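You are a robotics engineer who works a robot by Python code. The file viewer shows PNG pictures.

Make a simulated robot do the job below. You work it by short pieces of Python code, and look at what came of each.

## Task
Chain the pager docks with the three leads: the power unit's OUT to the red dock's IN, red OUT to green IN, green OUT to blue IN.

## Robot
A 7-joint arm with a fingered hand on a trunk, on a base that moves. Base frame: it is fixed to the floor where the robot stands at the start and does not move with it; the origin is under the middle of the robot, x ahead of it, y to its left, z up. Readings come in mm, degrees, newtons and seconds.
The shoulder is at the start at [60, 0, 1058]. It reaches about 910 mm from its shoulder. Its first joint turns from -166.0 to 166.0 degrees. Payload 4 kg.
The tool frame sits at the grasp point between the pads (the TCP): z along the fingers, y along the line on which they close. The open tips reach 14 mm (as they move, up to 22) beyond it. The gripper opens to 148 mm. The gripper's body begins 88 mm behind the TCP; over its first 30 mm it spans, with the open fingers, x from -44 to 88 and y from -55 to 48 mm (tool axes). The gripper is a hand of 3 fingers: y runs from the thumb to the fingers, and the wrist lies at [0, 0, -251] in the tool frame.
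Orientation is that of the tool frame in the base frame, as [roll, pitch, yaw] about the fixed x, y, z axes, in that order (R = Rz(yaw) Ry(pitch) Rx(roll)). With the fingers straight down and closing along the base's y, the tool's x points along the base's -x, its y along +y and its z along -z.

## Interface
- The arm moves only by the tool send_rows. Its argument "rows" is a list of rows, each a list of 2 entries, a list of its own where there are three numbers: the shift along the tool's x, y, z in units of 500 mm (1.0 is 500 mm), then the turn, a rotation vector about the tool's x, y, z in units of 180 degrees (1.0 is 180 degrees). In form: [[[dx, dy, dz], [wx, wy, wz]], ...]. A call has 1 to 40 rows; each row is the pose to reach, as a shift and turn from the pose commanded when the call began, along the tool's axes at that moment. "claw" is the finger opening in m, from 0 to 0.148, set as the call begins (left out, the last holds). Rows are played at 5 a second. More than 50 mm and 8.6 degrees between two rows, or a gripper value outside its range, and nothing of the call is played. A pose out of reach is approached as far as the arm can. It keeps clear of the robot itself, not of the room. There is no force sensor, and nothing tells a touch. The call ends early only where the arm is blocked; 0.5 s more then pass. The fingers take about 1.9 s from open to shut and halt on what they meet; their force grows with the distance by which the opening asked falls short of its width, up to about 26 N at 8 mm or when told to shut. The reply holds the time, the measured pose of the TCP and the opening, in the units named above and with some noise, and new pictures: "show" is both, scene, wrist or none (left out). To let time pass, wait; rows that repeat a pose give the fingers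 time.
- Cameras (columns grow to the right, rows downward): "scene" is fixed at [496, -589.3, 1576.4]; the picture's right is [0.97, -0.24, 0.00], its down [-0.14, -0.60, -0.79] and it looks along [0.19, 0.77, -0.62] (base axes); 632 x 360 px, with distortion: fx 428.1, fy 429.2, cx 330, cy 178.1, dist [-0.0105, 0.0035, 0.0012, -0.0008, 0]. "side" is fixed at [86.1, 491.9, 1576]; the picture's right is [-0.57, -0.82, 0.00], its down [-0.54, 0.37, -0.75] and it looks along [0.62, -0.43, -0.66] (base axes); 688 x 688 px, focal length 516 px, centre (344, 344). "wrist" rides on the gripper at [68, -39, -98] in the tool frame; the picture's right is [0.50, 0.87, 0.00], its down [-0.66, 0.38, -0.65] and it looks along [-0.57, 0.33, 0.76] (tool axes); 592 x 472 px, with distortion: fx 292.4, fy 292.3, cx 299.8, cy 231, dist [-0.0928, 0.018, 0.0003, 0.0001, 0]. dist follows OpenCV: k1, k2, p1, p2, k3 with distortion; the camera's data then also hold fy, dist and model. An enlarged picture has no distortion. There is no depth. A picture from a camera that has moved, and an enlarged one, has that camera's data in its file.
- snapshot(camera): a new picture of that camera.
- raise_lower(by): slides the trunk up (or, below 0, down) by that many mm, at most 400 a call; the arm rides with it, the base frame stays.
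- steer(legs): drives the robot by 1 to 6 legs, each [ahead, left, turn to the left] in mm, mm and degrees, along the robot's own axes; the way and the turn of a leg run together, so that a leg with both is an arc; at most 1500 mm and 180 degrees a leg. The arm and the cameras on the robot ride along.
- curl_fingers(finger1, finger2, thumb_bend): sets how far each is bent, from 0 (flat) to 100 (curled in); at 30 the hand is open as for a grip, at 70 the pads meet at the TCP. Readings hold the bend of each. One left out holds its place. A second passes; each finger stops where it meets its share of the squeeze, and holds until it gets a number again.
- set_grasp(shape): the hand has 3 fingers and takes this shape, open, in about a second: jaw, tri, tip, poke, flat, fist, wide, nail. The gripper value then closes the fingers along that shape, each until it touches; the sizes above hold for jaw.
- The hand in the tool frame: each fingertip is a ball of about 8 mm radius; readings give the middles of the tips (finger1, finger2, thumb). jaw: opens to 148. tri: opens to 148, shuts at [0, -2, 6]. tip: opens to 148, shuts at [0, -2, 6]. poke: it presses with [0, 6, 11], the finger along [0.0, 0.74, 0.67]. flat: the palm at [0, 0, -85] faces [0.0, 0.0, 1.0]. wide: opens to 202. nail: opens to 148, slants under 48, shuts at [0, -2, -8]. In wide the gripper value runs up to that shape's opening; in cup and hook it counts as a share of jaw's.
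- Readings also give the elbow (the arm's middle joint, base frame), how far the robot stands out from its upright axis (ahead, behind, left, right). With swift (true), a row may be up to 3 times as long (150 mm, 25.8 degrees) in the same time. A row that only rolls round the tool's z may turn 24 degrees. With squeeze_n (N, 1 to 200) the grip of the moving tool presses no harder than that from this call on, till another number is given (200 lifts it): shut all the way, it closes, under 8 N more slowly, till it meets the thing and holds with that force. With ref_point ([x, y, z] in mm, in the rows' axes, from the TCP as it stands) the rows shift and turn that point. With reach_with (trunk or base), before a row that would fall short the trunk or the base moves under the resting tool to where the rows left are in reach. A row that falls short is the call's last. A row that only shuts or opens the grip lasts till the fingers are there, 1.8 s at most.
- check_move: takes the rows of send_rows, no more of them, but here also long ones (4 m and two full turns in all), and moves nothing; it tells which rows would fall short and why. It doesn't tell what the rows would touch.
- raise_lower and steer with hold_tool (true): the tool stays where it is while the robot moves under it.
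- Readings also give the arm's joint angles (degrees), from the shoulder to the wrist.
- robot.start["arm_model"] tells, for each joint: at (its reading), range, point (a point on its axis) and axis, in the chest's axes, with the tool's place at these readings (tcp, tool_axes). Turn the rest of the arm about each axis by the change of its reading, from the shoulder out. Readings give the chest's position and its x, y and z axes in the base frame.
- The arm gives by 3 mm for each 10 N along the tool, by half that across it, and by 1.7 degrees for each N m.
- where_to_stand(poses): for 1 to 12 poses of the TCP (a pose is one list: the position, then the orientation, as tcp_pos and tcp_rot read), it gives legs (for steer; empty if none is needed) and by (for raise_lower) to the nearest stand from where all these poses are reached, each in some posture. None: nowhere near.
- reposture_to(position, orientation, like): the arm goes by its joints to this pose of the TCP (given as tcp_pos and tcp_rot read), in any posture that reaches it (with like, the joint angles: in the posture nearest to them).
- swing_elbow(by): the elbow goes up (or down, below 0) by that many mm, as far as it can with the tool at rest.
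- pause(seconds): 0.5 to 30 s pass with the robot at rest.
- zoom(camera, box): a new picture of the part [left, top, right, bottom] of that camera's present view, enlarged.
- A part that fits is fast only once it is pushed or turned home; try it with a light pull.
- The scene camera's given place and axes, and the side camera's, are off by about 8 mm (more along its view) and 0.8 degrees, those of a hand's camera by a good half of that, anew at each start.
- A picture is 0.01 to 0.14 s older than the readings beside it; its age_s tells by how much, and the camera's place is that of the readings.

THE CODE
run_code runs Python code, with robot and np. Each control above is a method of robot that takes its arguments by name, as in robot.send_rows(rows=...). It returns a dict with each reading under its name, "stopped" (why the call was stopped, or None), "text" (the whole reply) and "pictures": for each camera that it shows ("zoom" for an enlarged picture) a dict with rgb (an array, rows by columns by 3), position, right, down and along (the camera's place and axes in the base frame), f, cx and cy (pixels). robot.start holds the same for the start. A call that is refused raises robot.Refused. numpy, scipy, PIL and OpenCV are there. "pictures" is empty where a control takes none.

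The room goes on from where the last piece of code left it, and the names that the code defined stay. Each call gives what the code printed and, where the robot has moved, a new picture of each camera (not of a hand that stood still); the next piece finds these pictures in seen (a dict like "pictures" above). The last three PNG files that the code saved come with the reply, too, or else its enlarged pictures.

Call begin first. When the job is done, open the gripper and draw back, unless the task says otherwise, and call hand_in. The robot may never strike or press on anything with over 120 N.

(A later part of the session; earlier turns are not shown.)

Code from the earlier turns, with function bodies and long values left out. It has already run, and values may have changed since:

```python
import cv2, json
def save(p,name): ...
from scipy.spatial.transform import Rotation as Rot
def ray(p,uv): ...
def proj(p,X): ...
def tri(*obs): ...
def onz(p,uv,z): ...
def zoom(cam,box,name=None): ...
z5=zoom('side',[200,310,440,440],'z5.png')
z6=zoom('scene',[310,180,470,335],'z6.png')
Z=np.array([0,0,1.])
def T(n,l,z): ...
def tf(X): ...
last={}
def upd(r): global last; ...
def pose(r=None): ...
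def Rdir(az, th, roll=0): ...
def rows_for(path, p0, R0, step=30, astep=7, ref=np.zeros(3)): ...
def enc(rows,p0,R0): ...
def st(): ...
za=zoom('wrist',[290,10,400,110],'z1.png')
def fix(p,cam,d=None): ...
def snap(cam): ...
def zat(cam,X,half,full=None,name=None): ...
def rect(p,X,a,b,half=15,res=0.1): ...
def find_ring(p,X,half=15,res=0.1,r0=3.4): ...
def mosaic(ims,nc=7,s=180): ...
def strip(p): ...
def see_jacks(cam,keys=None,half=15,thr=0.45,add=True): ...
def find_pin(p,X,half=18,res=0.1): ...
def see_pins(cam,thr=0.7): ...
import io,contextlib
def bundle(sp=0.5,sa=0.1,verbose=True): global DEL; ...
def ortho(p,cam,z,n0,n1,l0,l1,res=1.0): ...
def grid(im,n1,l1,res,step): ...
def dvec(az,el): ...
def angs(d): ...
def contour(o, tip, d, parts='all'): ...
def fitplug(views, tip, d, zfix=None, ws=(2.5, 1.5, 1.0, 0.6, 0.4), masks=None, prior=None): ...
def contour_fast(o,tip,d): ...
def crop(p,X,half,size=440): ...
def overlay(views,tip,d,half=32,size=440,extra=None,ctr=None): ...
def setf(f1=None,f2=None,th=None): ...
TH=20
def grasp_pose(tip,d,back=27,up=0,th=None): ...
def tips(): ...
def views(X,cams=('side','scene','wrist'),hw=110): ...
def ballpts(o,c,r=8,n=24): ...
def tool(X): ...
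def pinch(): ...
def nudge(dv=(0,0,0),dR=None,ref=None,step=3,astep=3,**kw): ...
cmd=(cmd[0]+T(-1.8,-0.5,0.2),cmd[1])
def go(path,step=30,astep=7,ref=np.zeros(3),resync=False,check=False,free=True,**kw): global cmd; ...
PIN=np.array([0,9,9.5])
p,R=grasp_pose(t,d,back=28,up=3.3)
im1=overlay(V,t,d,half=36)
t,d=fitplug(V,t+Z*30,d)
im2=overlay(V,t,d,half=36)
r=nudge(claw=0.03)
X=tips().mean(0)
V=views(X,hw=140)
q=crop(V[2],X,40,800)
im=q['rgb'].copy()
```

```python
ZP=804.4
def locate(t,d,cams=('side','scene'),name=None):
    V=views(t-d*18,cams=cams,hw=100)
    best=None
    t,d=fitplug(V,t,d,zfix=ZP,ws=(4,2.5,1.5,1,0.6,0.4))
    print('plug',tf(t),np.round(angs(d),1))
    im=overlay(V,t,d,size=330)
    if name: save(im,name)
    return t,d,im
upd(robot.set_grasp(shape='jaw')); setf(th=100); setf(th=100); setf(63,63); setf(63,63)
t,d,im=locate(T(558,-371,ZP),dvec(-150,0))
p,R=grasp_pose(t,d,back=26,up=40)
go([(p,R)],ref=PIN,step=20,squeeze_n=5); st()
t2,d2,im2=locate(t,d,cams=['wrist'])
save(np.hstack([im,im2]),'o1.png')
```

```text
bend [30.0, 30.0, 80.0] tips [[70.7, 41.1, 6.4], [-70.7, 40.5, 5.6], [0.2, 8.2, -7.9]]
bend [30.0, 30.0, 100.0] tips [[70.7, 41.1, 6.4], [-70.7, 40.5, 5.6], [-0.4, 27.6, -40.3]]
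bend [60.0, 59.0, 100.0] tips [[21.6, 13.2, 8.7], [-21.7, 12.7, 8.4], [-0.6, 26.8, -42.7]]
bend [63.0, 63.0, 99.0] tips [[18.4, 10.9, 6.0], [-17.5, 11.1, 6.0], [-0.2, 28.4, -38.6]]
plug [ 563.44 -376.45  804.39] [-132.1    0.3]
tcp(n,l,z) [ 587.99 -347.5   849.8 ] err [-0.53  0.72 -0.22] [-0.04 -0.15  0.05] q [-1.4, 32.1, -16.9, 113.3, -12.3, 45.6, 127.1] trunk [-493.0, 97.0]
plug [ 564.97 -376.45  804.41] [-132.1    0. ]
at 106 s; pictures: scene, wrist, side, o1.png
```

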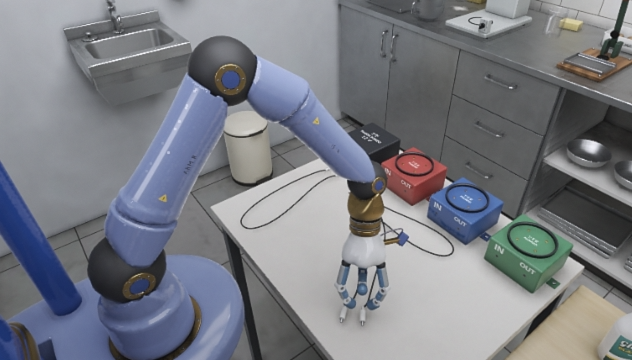

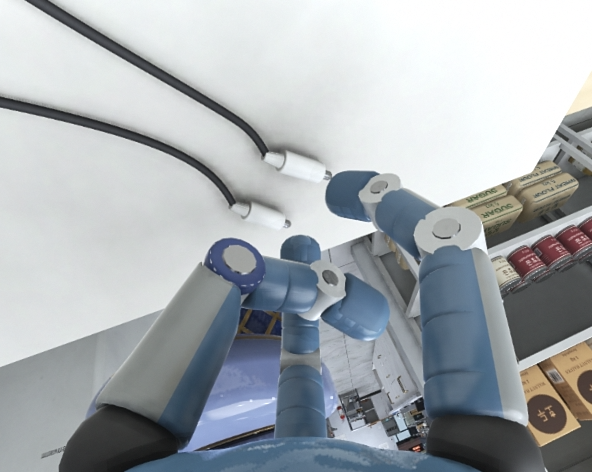

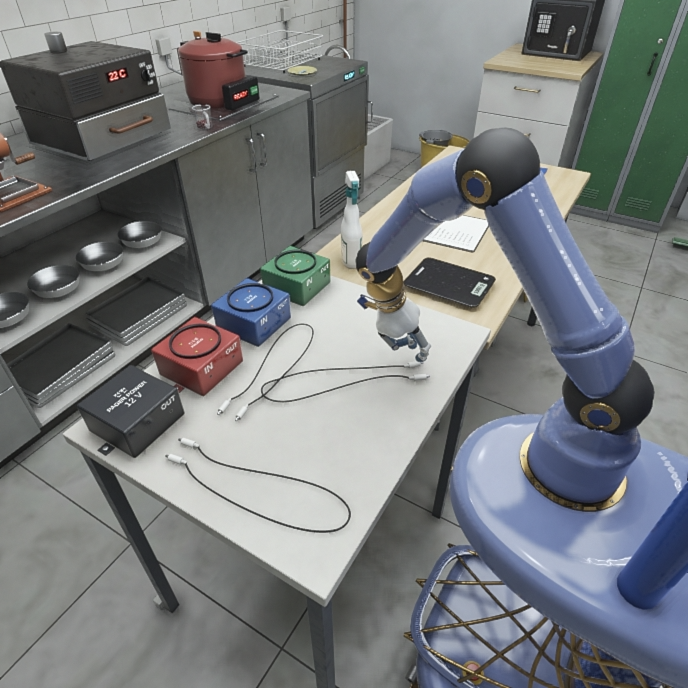

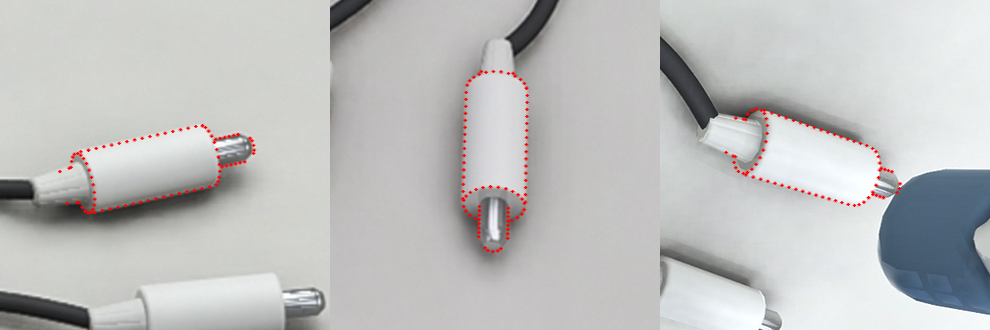

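```python
t=(t+t2)/2
p,R=grasp_pose(t,d,back=25,up=2.3)
go([(p+Z*6,R)],ref=PIN,step=10);go([(p,R)],ref=PIN,step=3,free=False); st()
ims=[]
for b in [64.5,65.5,66.5,67.5]:
    setf(b,b); print(tf(pinch()))
    V=views(pinch(),cams=['scene','wrist'],hw=120)
    ims.append(np.vstack([crop(v,pinch(),28,330)['rgb'] for v in V]))
save(np.hstack(ims),'o1.png')
```

```text
tcp(n,l,z) [ 587.12 -347.99  813.1 ] err [-1.68  1.22  0.69] [-0.06 -0.22  0.07] q [-1.1, 37.3, -16.8, 113.4, -11.6, 40.5, 127.8] trunk [-493.0, 97.0]
bend [64.0, 65.0, 100.0] tips [[17.1, 9.9, 6.0], [-16.2, 8.7, 6.4], [-0.1, 28.5, -37.8]]
[ 579.48 -356.55  807.43]
bend [65.0, 66.0, 100.0] tips [[16.1, 8.0, 6.7], [-13.6, 8.4, 6.9], [-0.1, 28.5, -37.8]]
[ 579.92 -357.29  808.03]
bend [66.0, 66.0, 100.0] tips [[12.7, 7.8, 5.8], [-13.2, 6.7, 6.3], [-0.1, 28.4, -37.7]]
[ 579.81 -357.02  808.43]
bend [67.0, 66.0, 100.0] tips [[11.2, 5.5, 5.0], [-13.2, 6.7, 6.3], [0.9, 27.1, -39.0]]
[ 579.2  -358.18  808.13]
at 114 s; pictures: scene, wrist, side, o1.png
```

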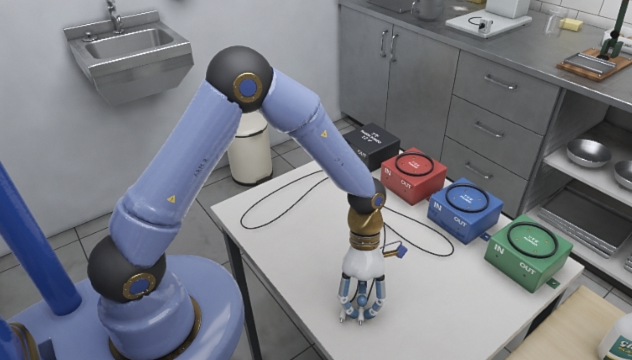

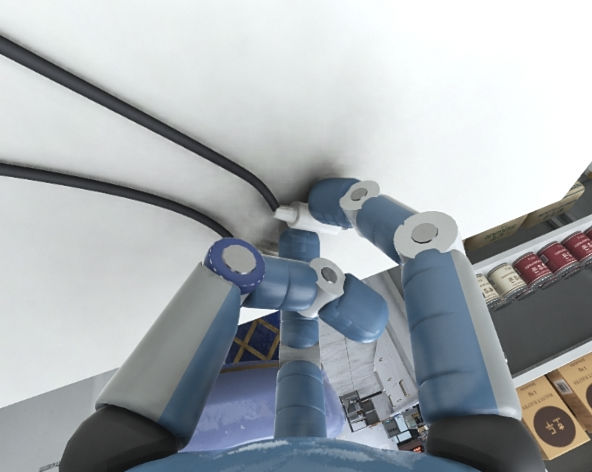

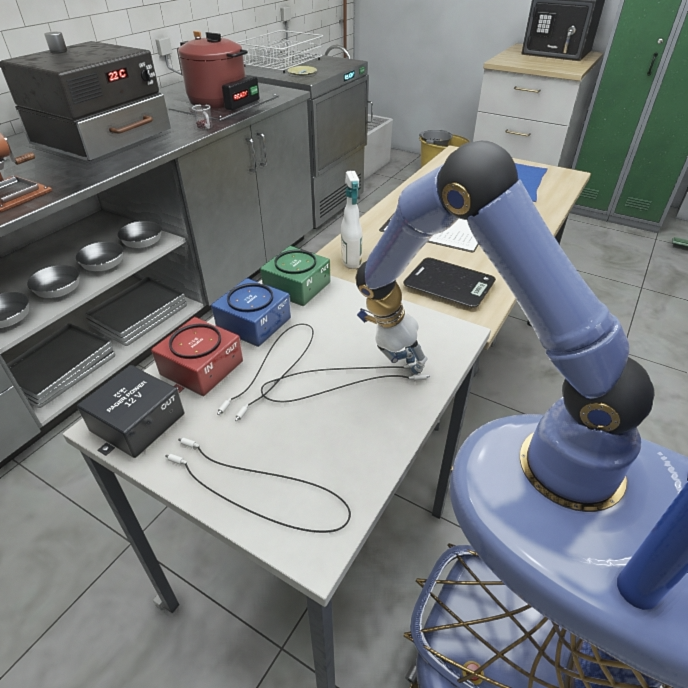

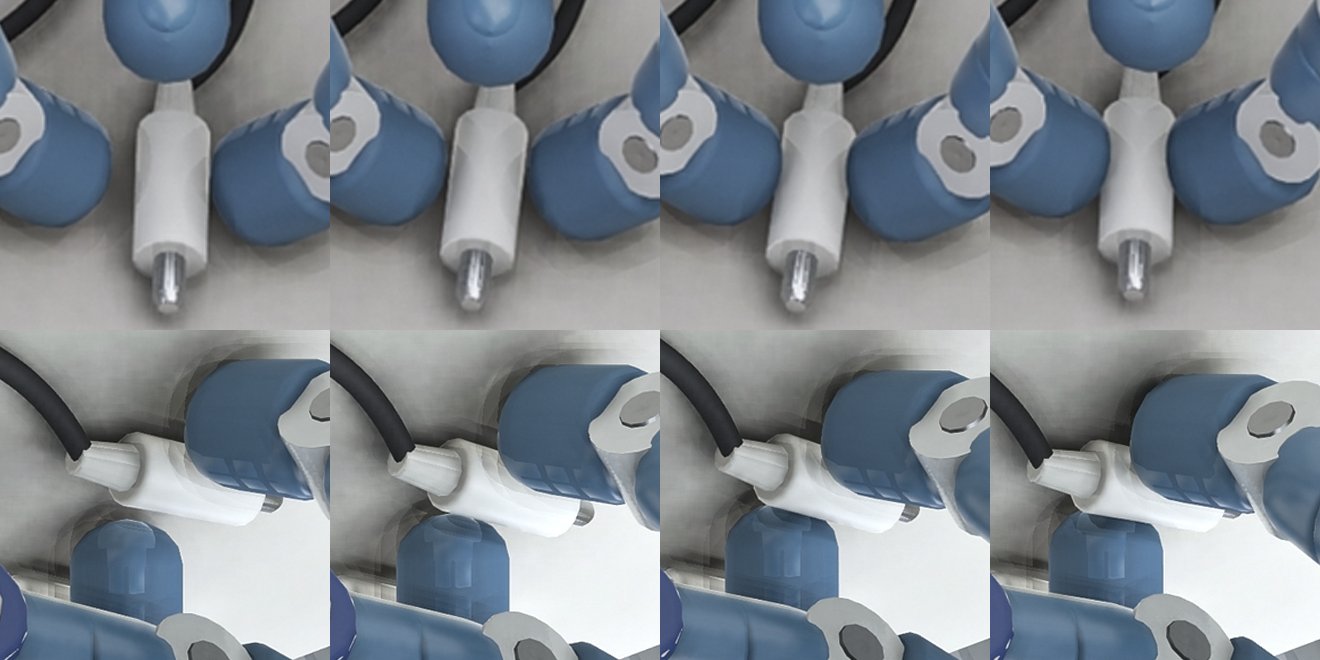

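```python
ims=[]
for dz in [4,8,20]:
    nudge(Z*dz,step=4); print(tf(pinch()),last['fingertips'][:2])
    V=views(pinch(),hw=120)
    ims.append(np.vstack([crop(v,pinch(),34,330)['rgb'] for v in V]))
upd(robot.pause(seconds=3)); print(last['fingertips'][:2])
V=views(pinch(),hw=120)
ims.append(np.vstack([crop(v,pinch(),34,330)['rgb'] for v in V]))
save(np.hstack(ims),'o1.png')
```

```text
[ 578.12 -359.12  810.33] [[11.3, 7.2, 6.1], [-13.2, 6.7, 6.3]]
[ 579.83 -358.24  819.13] [[11.3, 7.2, 6.1], [-13.2, 6.7, 6.3]]
[ 580.2  -358.18  838.61] [[12.1, 6.0, 5.6], [-13.2, 6.7, 6.3]]
[[12.1, 6.0, 5.6], [-13.2, 6.7, 6.3]]
at 119 s; pictures: scene, wrist, side, o1.png
```

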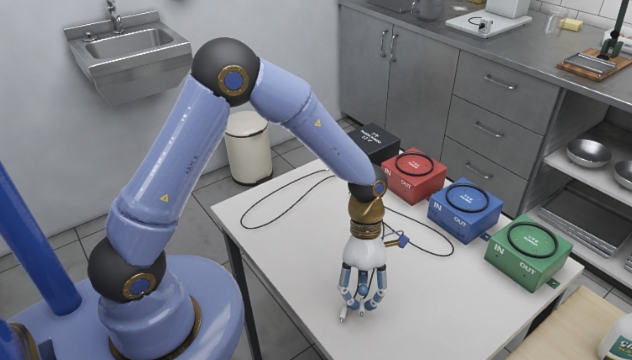

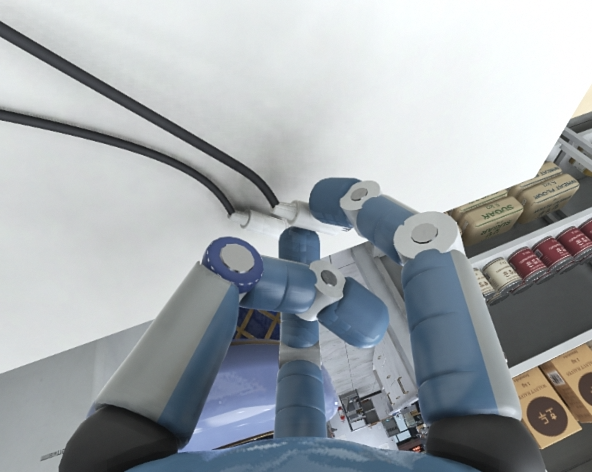

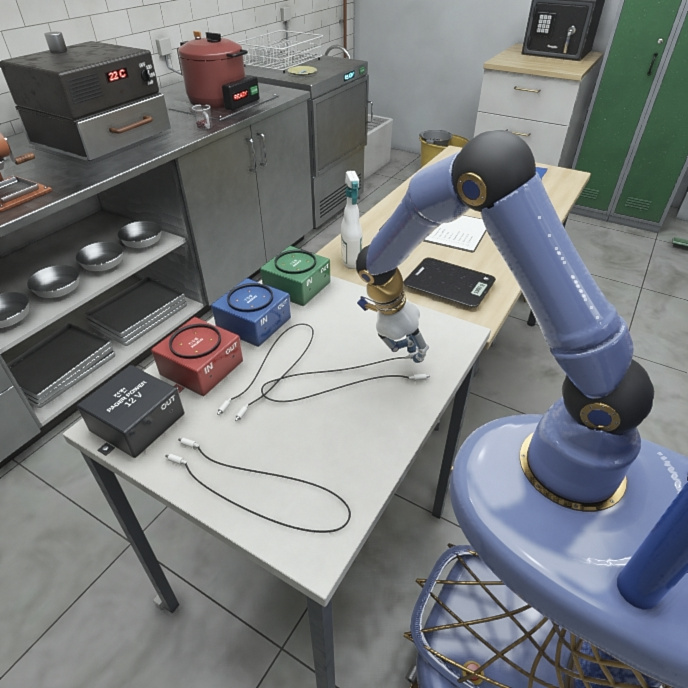

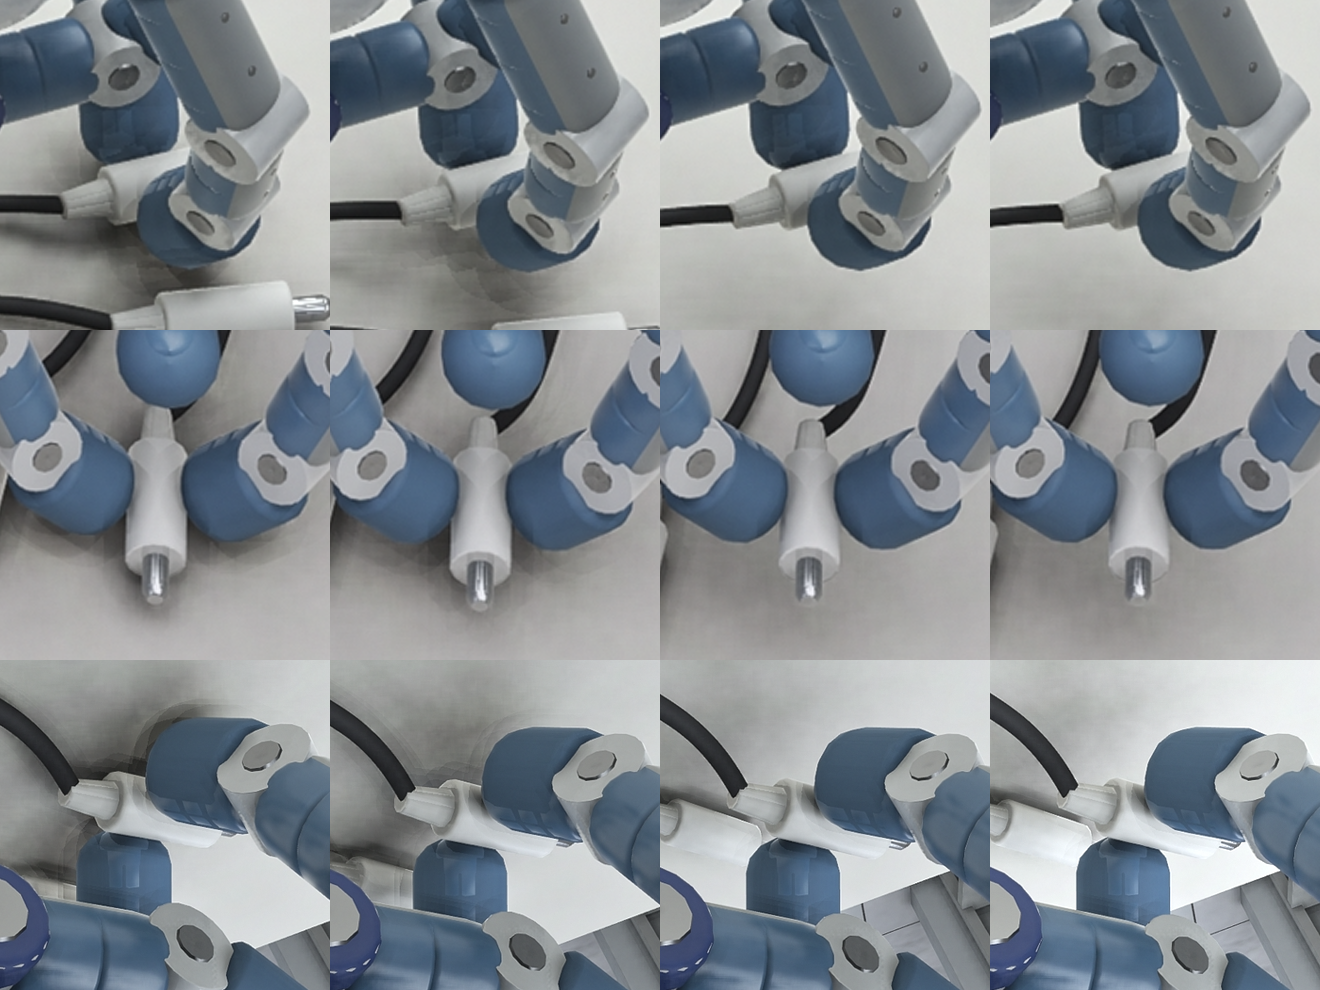

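```python
def topview(name='top.png',z=801):
    zz=zoom('side',[60,240,500,610]); zz2=zoom('scene',[200,110,590,360])
    save(np.vstack([grid(ortho(p,c,z,470,930,-600,170,0.9),930,170,0.9,50) for p,c in [(zz,'side'),(zz2,'scene')]]),name)
path=[(T(560,-400,835),Rdir(-125,TH)),(T(520,-500,835),Rdir(-105,TH))]
print(go(path,ref=PIN,check=True))
go(path,ref=PIN,step=12,astep=4); st(); print(last['fingertips'])
topview()
```

```text
every row is in reach
fingertips at the last pose, as now bent (base frame): [[689.0, -238.0, 837.0], [664.0, -243.0, 837.0], [677.0, -244.0, 888.0]]
tcp(n,l,z) [ 521.84 -486.73  839.9 ] err [-0.89  1.47 -0.71] [ 0.12  0.18 -0.21] q [19.4, 28.8, -17.2, 122.6, -25.4, 25.4, 93.2] trunk [-493.0, 97.0]
[[12.1, 6.0, 5.6], [-13.2, 6.7, 6.3], [-0.2, 27.3, -41.2]]
at 122 s; pictures: scene, wrist, side, top.png
```

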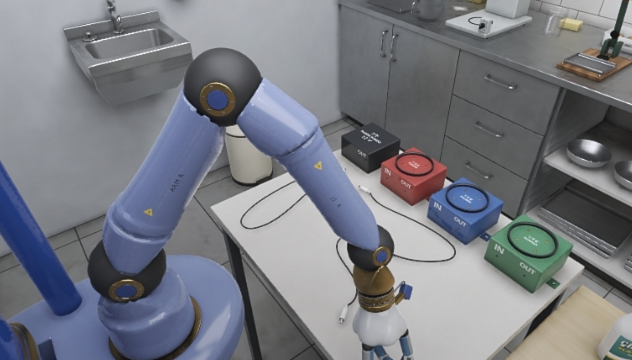

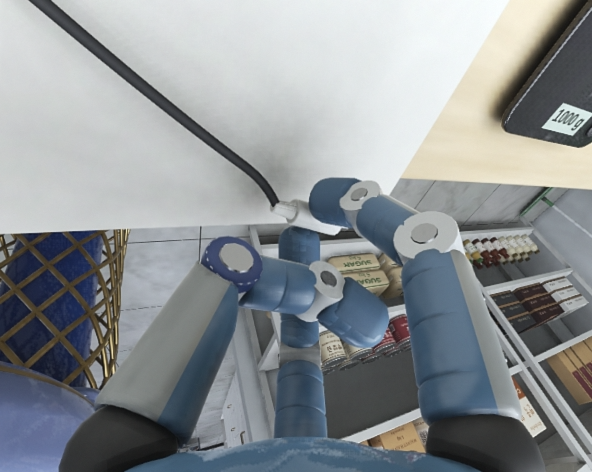

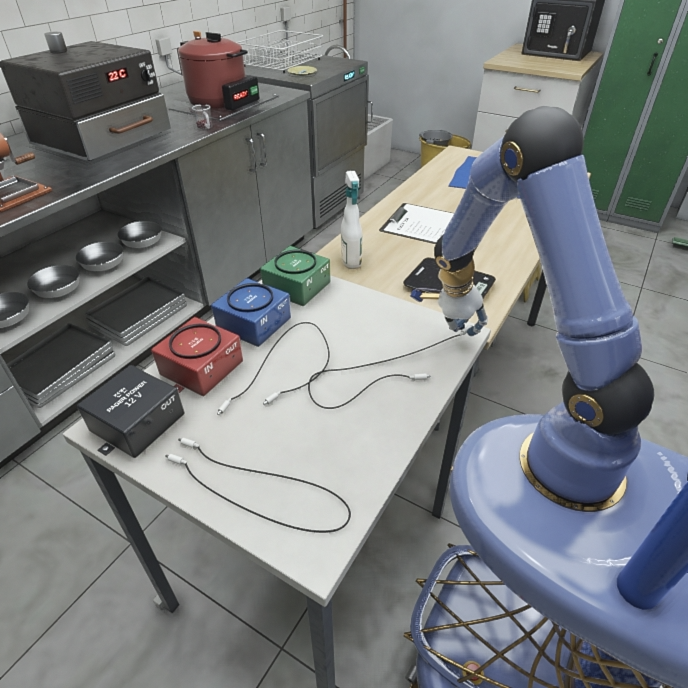

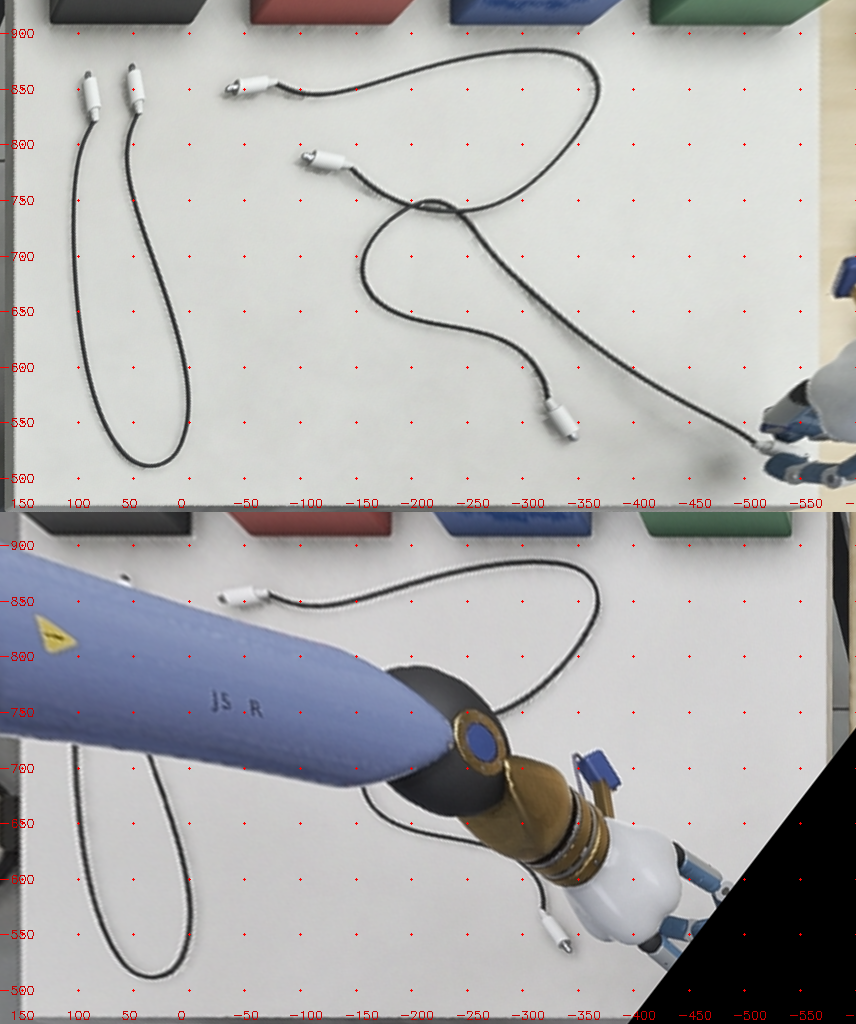

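```python
X=T(745,-220,803)
z=fix(zat('side',X,58),'side')
save(crop(z,X,60,800)['rgb'],'o1.png')
save(crop(fix(za,'wrist'),T(810,-100,803),40,500)['rgb'],'o2.png')
save(np.hstack([crop(fix(z5,'side'),T(805,-150,803),60,600)['rgb'],crop(fix(z6,'scene'),T(805,-150,803),60,600)['rgb']]),'o2.png')
```

```text
at 122 s; pictures: o1.png, o2.png
```

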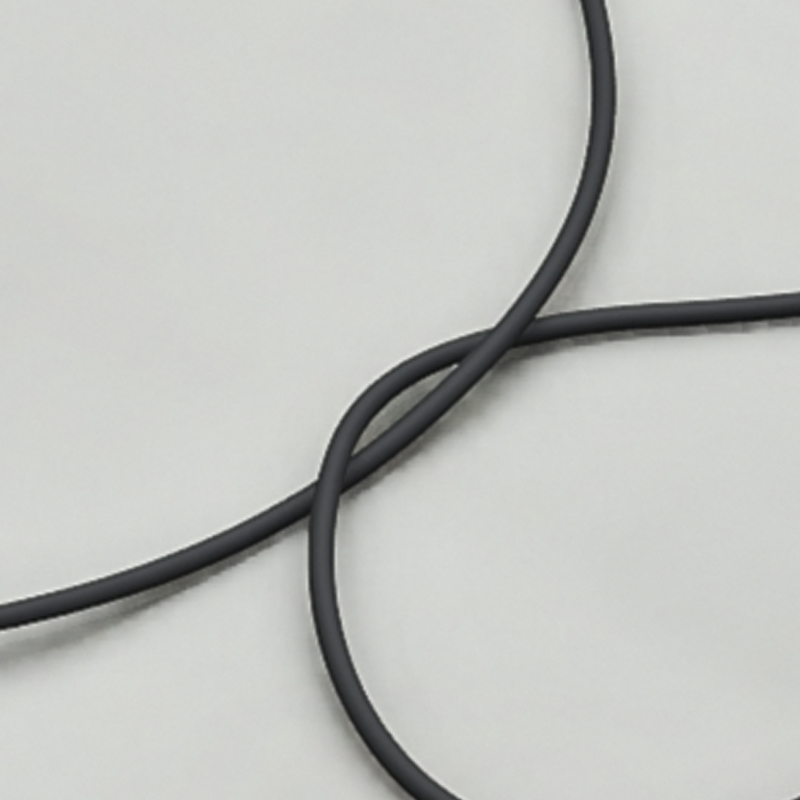

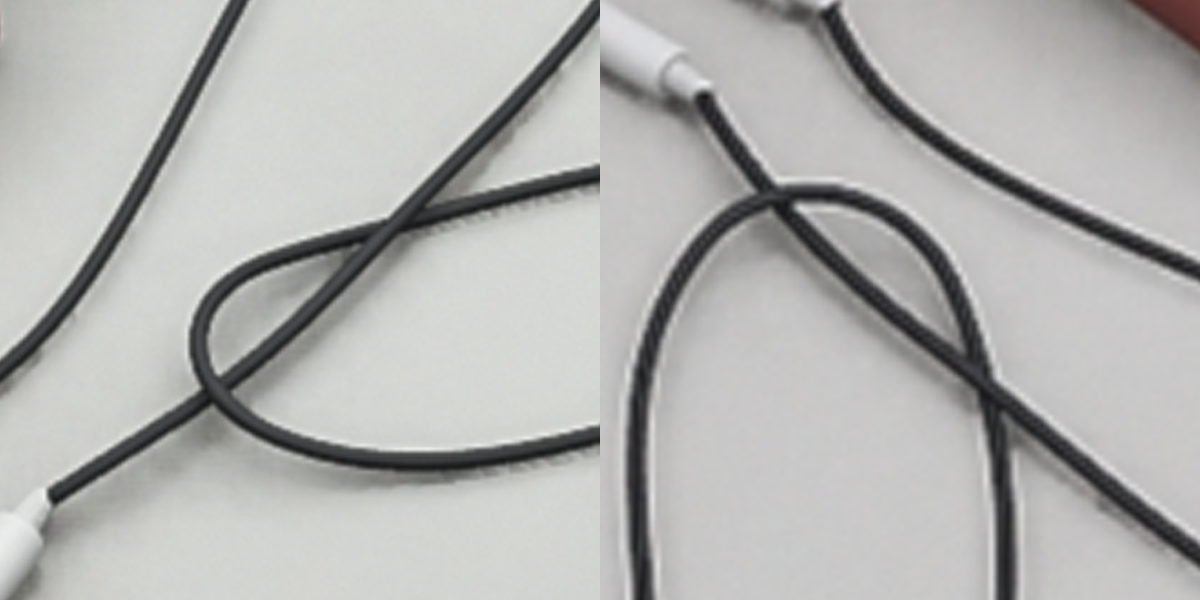

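```python
path=[(T(560,-530,835),Rdir(-80,TH)),(T(640,-535,835),Rdir(-45,TH)),(T(720,-525,835),Rdir(-25,TH))]
print(go(path,ref=PIN,check=True))
go(path,ref=PIN,step=12,astep=4); st(); print(last['fingertips'])
def setdown():
    nudge(Z*(809.5-(cmd[0]+cmd[1]@PIN)[2]),step=5,free=False)
    setf(63,63); nudge(Z*60,step=12)
setdown(); st()
topview()
```

```text
every row is in reach
fingertips at the last pose, as now bent (base frame): [[867.0, -174.0, 837.0], [867.0, -199.0, 837.0], [870.0, -186.0, 888.0]]
tcp(n,l,z) [ 708.82 -519.41  839.6 ] err [-0.43  0.48 -0.94] [0.19 0.07 0.21] q [56.5, 44.9, 28.9, 95.6, -33.9, 27.4, 13.9] trunk [-493.0, 97.0]
[[11.1, 6.0, 6.5], [-11.9, 7.3, 6.2], [-0.1, 26.7, -43.9]]
bend [64.0, 63.0, 100.0] tips [[16.2, 9.2, 5.7], [-18.1, 9.9, 6.4], [-0.6, 28.1, -37.9]]
tcp(n,l,z) [ 708.35 -518.98  875.3 ] err [-0.67  0.68 -0.05] [0.07 0.08 0.01] q [58.0, 41.4, 31.0, 95.1, -30.8, 31.2, 11.5] trunk [-493.0, 97.0]
at 132 s; pictures: scene, wrist, side, top.png
```

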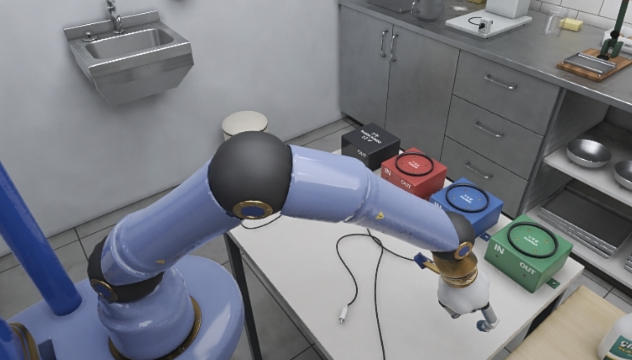

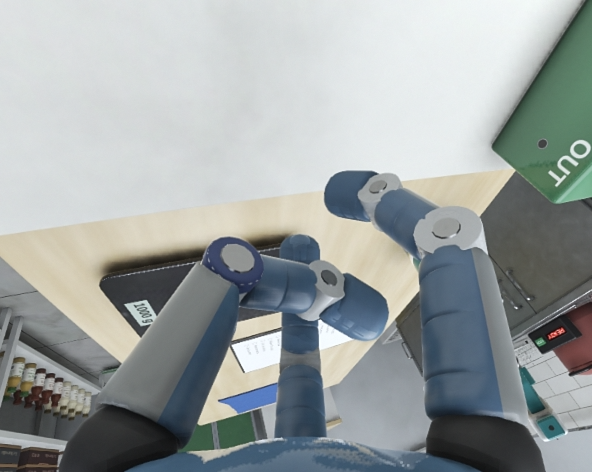

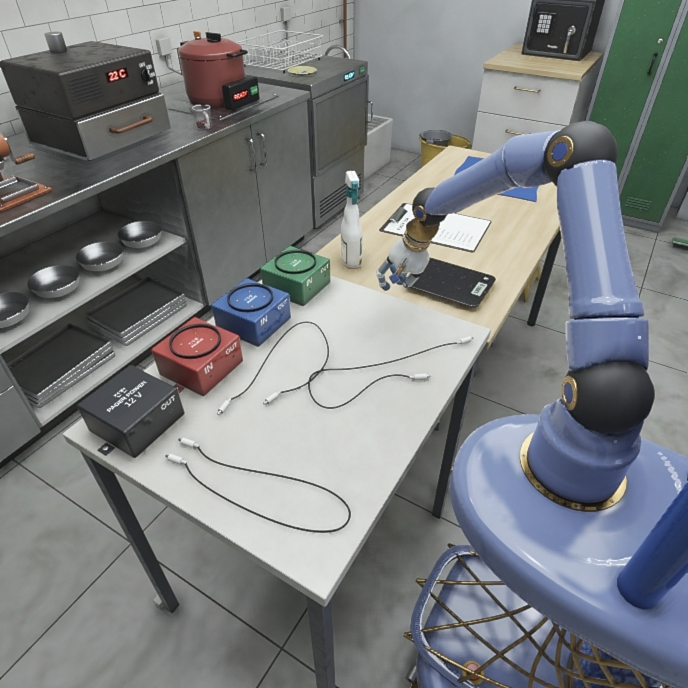

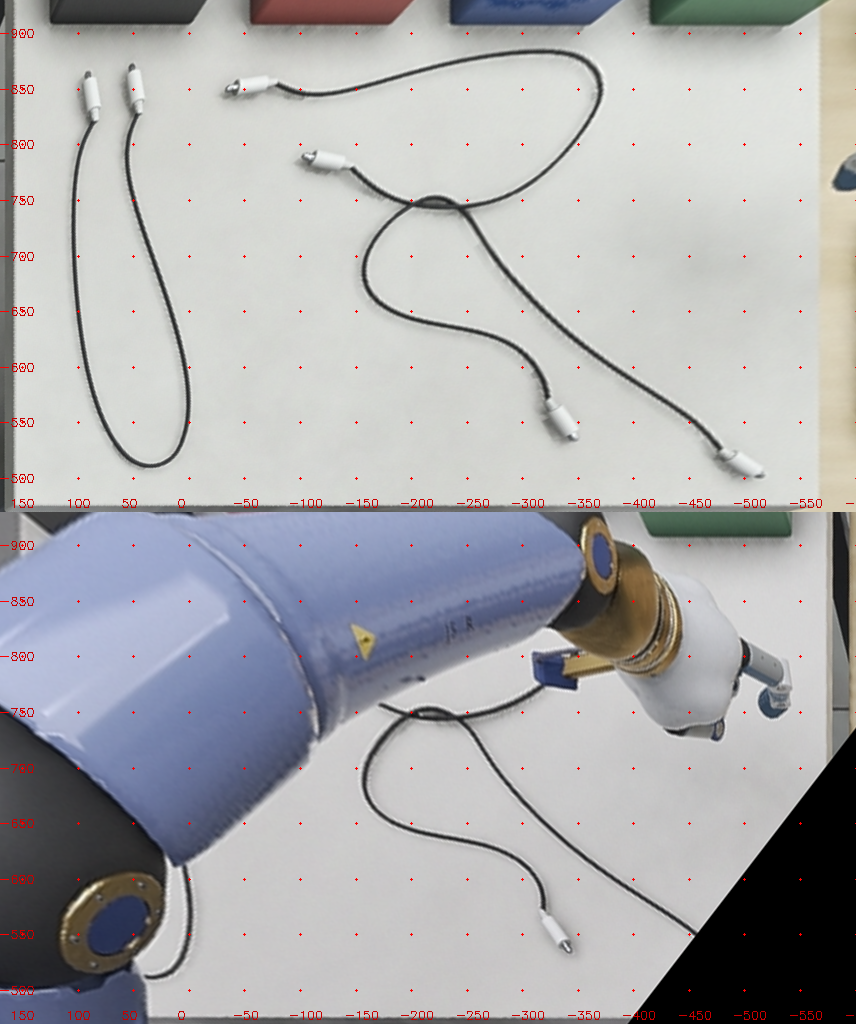

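```python
def hover(t,d,back=26,th=None,via=None,cams=('side','scene')):
    t,d,im=locate(t,d,cams=cams)
    p,R=grasp_pose(t,d,back=back,up=35,th=th)
    go((via or [])+[(p+Z*30,R),(p,R)],ref=PIN,step=25,squeeze_n=5); upd(robot.pause(seconds=0.5)); st()
    t2,d2,im2=locate(t,d,cams=['wrist'])
    # the wrist fit is relative to this reading; carry it over to the commanded frame
    t2=t2+(cmd[0]-pose()[0])
    print('wrist, in commanded frame',tf(t2))
    return t2,d2,np.hstack([im,im2])
def shots(half=30,size=300,cams=('side','scene','wrist')):
    X=cmd[0]+cmd[1]@PIN if cmd is not None else pinch()
    V=views(X,cams=cams,hw=120); return np.vstack([crop(v,X,half,size)['rgb'] for v in V])
def squeeze(n): return nudge(squeeze_n=n,free=False)
t,d,im=hover(T(533,-344,ZP),dvec(-141,0),via=[(T(640,-420,900),Rdir(-80,TH))])
p,R=grasp_pose(t,d,back=25,up=2.5)
go([(p+Z*6,R)],ref=PIN,step=10,free=False);go([(p,R)],ref=PIN,step=3,free=False); st()
ims=[]
setf(65.5,65.5); setf(68,68); print(tf(pinch())); ims.append(shots())
nudge(Z*7,step=3,free=False); setf(70,70); ims.append(shots())
squeeze(10); setf(70,70); ims.append(shots())
save(np.hstack(ims),'o1.png'); save(im,'o2.png')
```

```text
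plug [ 532.37 -345.    804.38] [-144.4    0.2]
tcp(n,l,z) [ 562.91 -321.23  844.8 ] err [-0.12  1.4  -0.2 ] [-0.21 -0.06 -0.11] q [7.8, 30.4, -3.9, 116.4, -17.4, 48.2, 146.0] trunk [-493.0, 97.0]
plug [ 534.02 -347.67  804.42] [-143.7    0. ]
wrist, in commanded frame [ 534.15 -349.07  804.63]
tcp(n,l,z) [ 565.03 -327.53  813.6 ] err [ 1.29 -0.19  0.63] [-0.36 -0.02 -0.18] q [9.4, 34.9, -2.8, 116.1, -19.6, 44.2, 147.5] trunk [-493.0, 97.0]
bend [65.0, 66.0, 100.0] tips [[15.4, 8.9, 6.5], [-13.9, 7.6, 5.9], [0.5, 28.3, -37.1]]
bend [66.0, 67.0, 100.0] tips [[13.4, 7.2, 6.5], [-11.5, 7.2, 6.2], [0.5, 28.3, -37.1]]
[ 554.3  -333.92  808.99]
bend [65.0, 67.0, 100.0] tips [[14.5, 6.6, 7.5], [-9.5, 7.1, 8.6], [0.5, 27.2, -39.9]]
bend [67.0, 70.0, 100.0] tips [[9.0, 6.1, 7.4], [-7.5, 2.2, 4.4], [-0.1, 27.2, -42.0]]
at 146 s; pictures: scene, wrist, side, o1.png, o2.png
```

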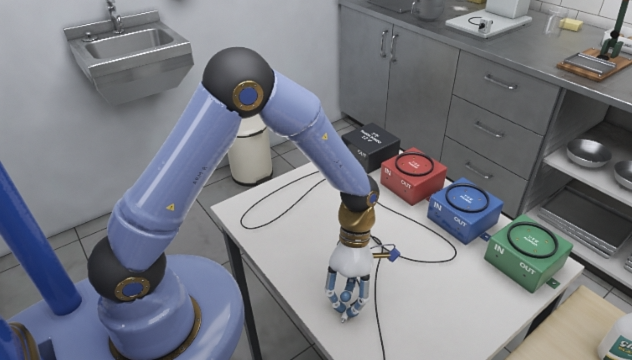

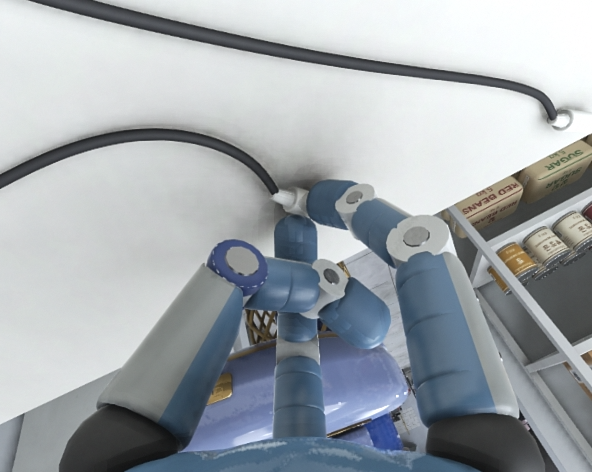

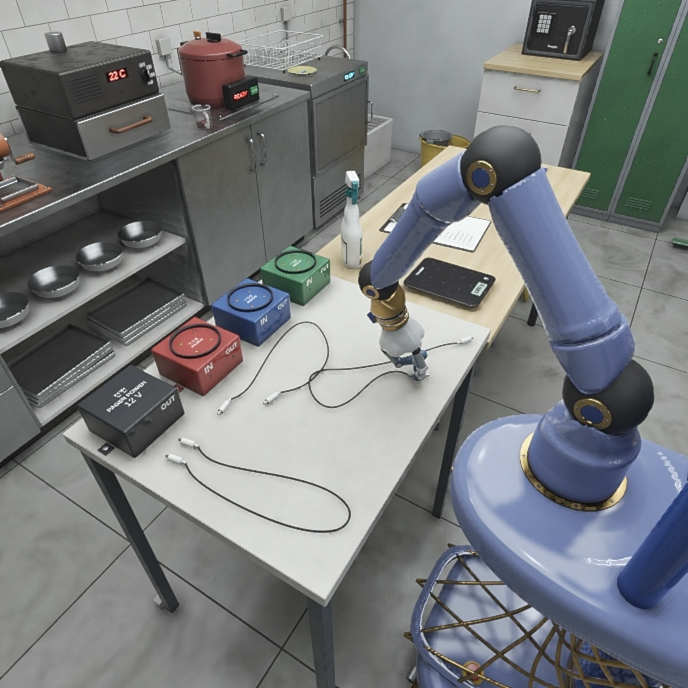

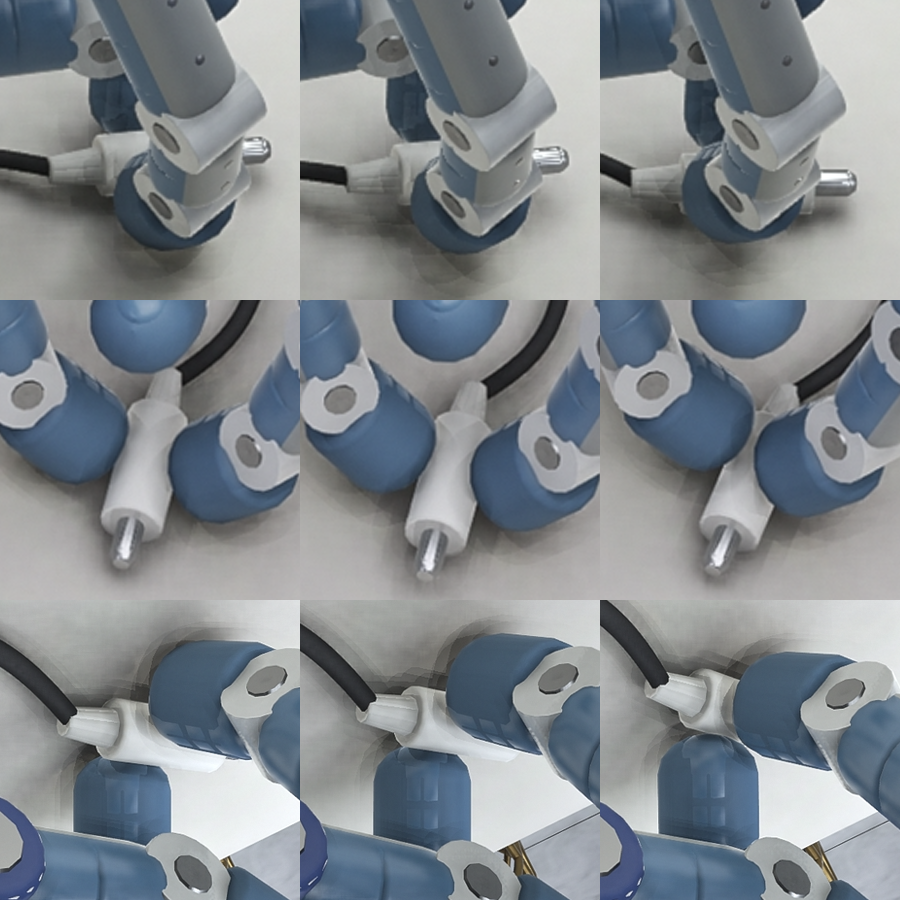

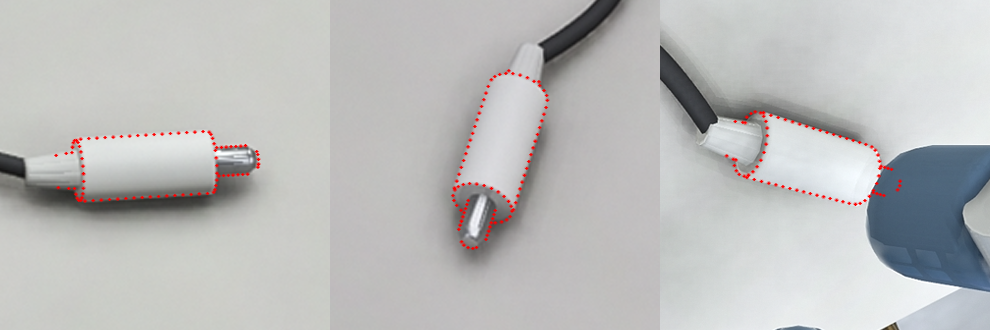

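```python
setf(63,63); nudge(Z*70,step=15)
t,d,im=locate(T(533,-346,ZP),dvec(-146,0))
az=angs(d)[0]
upd(robot.set_grasp(shape='nail')); nudge(claw=0.044,squeeze_n=5)
NP=np.array([0,-4.5,-4.5])   # plug centre in the nail grasp
R=Rdir(az+90,0); c=t-d*22.1
go([(c+Z*70,R),(c+Z*30,R)],ref=NP,step=20); upd(robot.pause(seconds=0.5)); st()
t2,d2,im2=locate(t,d,cams=['wrist']); print(tool(t2-d2*22.1))
save(np.hstack([im,im2]),'o2.png')
c=(c+t2-d2*22.1)/2
go([(c+Z*10,R)],ref=NP,step=5,free=False)
for i in range(6):
    nudge(-Z*1.5,free=False); print(round(cmd[0][2],1),last['tcp_pos'][2],last['fingertips'])
PIN0=PIN.copy()
X=cmd[0]; V=views(X,hw=120); save(np.hstack([crop(v,X,40,440)['rgb'] for v in V]),'o1.png')
```

```text
bend [63.0, 64.0, 100.0] tips [[18.4, 10.8, 5.8], [-16.6, 10.1, 5.8], [-0.1, 27.2, -42.0]]
plug [ 535.61 -349.33  804.36] [-146.4    0. ]
tcp(n,l,z) [ 556.47 -341.35  828.5 ] err [ 0.05 -0.43 -1.11] [-0.22  0.02 -0.04] q [38.9, 25.8, 16.4, 126.8, -15.2, 29.3, 45.3] trunk [-493.0, 97.0]
plug [ 536.89 -349.04  804.43] [-146.4   -0. ]
[ 1.61 -4.5  24.04]
808.4 808.5 [[26.3, 15.3, -8.6], [-26.2, 15.1, -7.5], [-0.6, -30.1, -7.9]]
806.9 806.4 [[26.3, 15.3, -8.6], [-26.2, 15.1, -7.5], [-0.6, -30.1, -7.9]]
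805.4 805.0 [[26.3, 15.3, -8.6], [-26.2, 15.1, -7.5], [-0.6, -30.1, -7.9]]
803.9 802.2 [[26.3, 15.3, -8.6], [-26.2, 15.1, -7.5], [-0.6, -30.1, -7.9]]
802.4 802.2 [[26.3, 15.3, -8.6], [-26.2, 15.1, -7.5], [-0.6, -30.1, -7.9]]
800.9 800.4 [[26.3, 15.3, -8.6], [-26.2, 15.1, -7.5], [-0.6, -30.1, -7.9]]
at 161 s; pictures: scene, wrist, side, o2.png, o1.png
```

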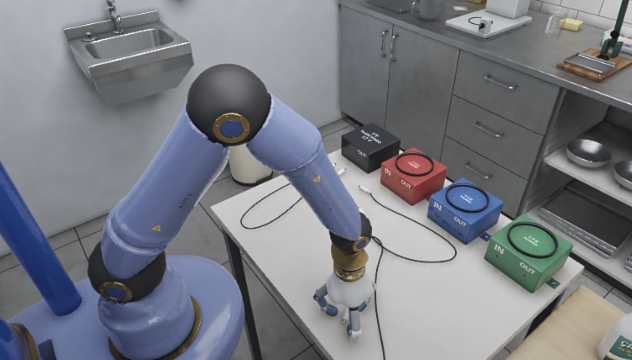

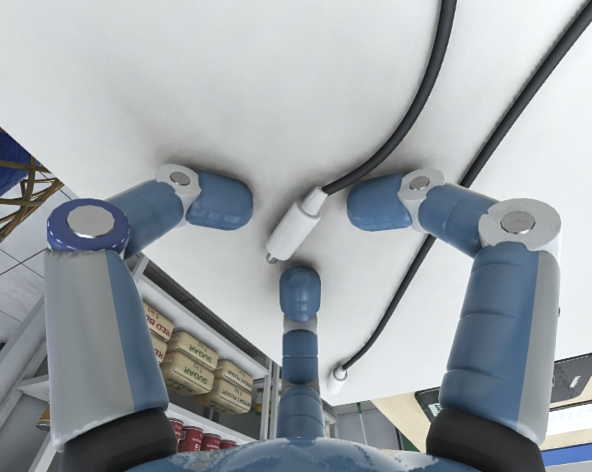

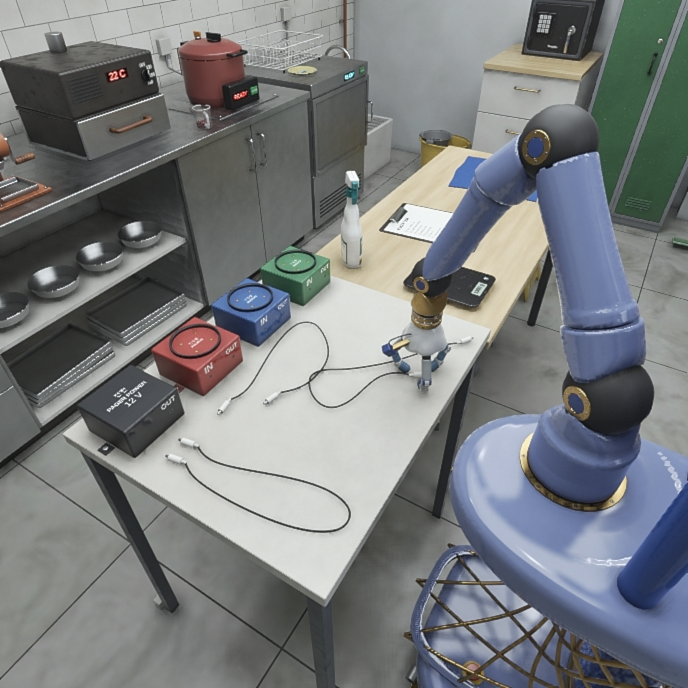

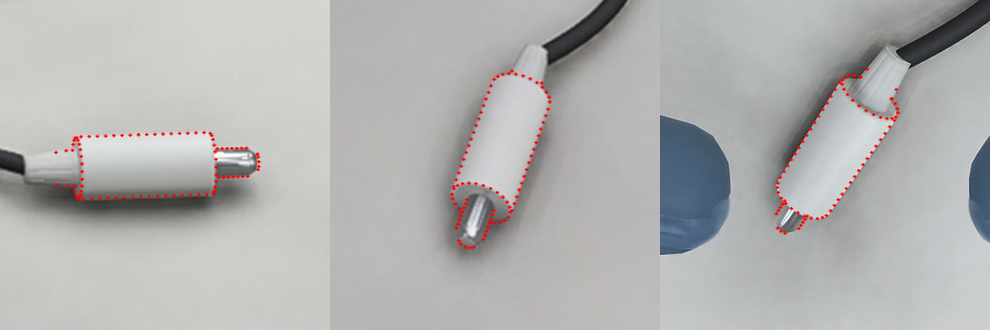

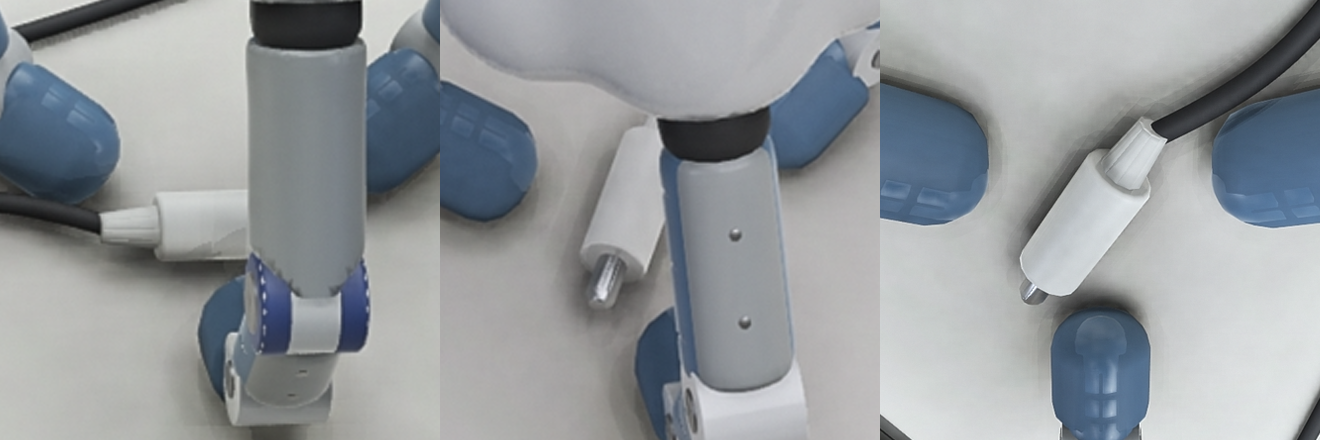

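```python
for i in range(4):
    nudge(-Z*1.0,free=False); print(round(cmd[0][2],1),last['tcp_pos'][2],last['joint angles'],last['fingertips'])
```

```text
799.9 799.0 [36.3, 30.4, 13.7, 126.9, -17.3, 24.5, 47.4] [[23.1, 13.5, -8.4], [-23.3, 13.3, -8.6], [0.1, -27.8, -8.8]]
798.9 799.3 [36.3, 30.3, 13.7, 126.9, -17.3, 24.6, 47.4] [[25.1, 14.2, -9.0], [-26.2, 14.1, -8.1], [0.1, -28.8, -8.0]]
797.9 799.1 [36.2, 30.4, 13.6, 126.9, -17.4, 24.5, 47.4] [[25.1, 14.2, -9.0], [-25.5, 14.6, -9.2], [-0.5, -29.5, -8.1]]
796.9 799.1 [36.2, 30.4, 13.6, 126.9, -17.4, 24.4, 47.4] [[25.4, 15.1, -8.9], [-25.7, 14.5, -9.0], [-0.5, -29.5, -8.1]]
at 163 s; pictures: scene, wrist, side
```

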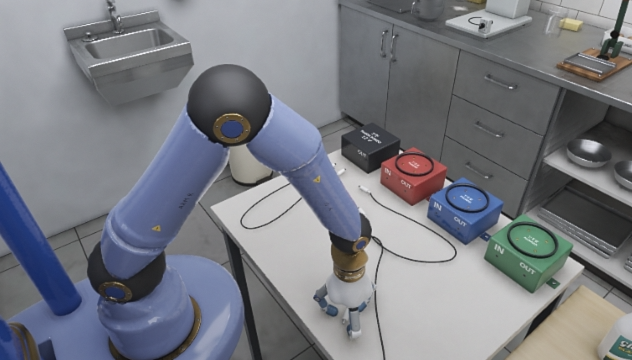

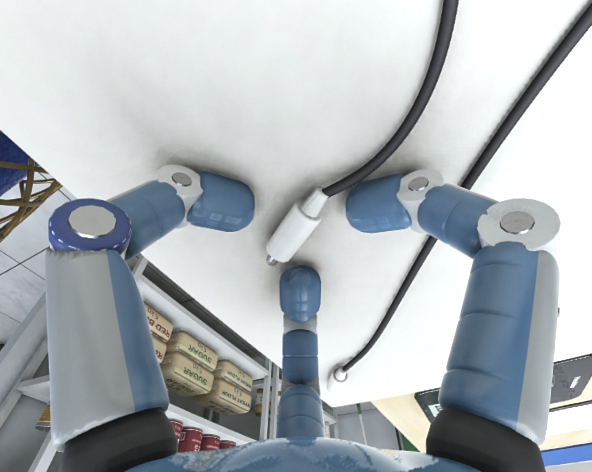

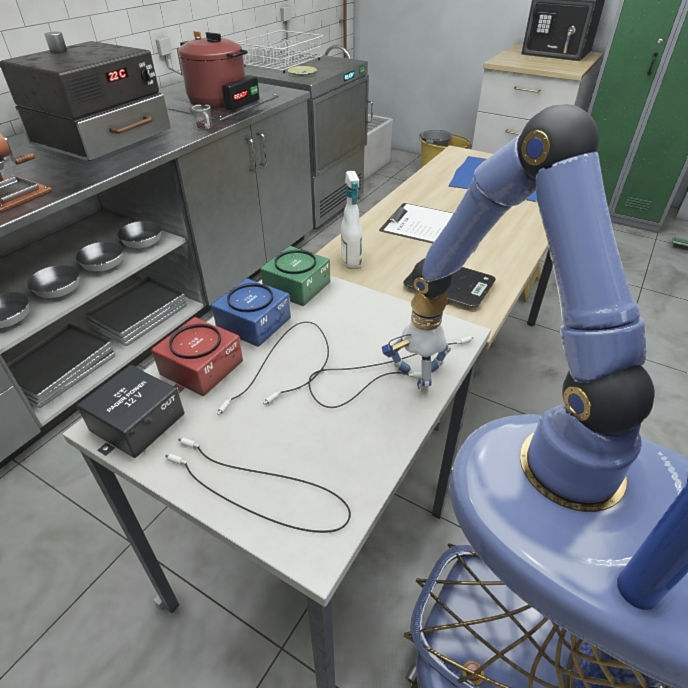

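```python
def shots(half=30,size=300,cams=('side','scene','wrist'),ref=None):
    ref=PIN if ref is None else ref
    p,R=cmd if cmd is not None else pose()
    X=p+R@ref
    V=views(X,cams=cams,hw=120); return np.vstack([crop(v,X,half,size)['rgb'] for v in V])
nudge(Z*1.8,free=False)
ims=[]
nudge(claw=0.0,squeeze_n=5,free=False); print(last['finger_gap'],last['fingertips'],last['tcp_pos']); ims.append(shots(36,ref=NP))
nudge(free=False); print(last['finger_gap'],last['fingertips'],last['tcp_pos'])
nudge(Z*8,step=4,free=False); print(last['finger_gap'],last['fingertips']); ims.append(shots(36,ref=NP))
nudge(squeeze_n=10,free=False); upd(robot.pause(seconds=1)); print(last['finger_gap'],last['fingertips']); ims.append(shots(36,ref=NP))
save(np.hstack(ims),'o1.png')
```

```text
43.0 [[25.8, 15.3, -8.0], [-26.0, 15.5, -8.6], [-0.7, -29.7, -7.7]] [647.0, -84.2, 800.2]
42.9 [[25.8, 15.3, -8.0], [-25.3, 14.6, -7.6], [-0.7, -29.7, -7.7]] [647.1, -84.2, 800.1]
42.9 [[25.8, 15.3, -8.0], [-25.5, 15.4, -7.9], [-0.7, -29.7, -7.7]]
42.9 [[25.8, 15.3, -8.0], [-25.5, 15.4, -7.9], [-0.7, -29.7, -7.7]]
at 176 s; pictures: scene, wrist, side, o1.png
```

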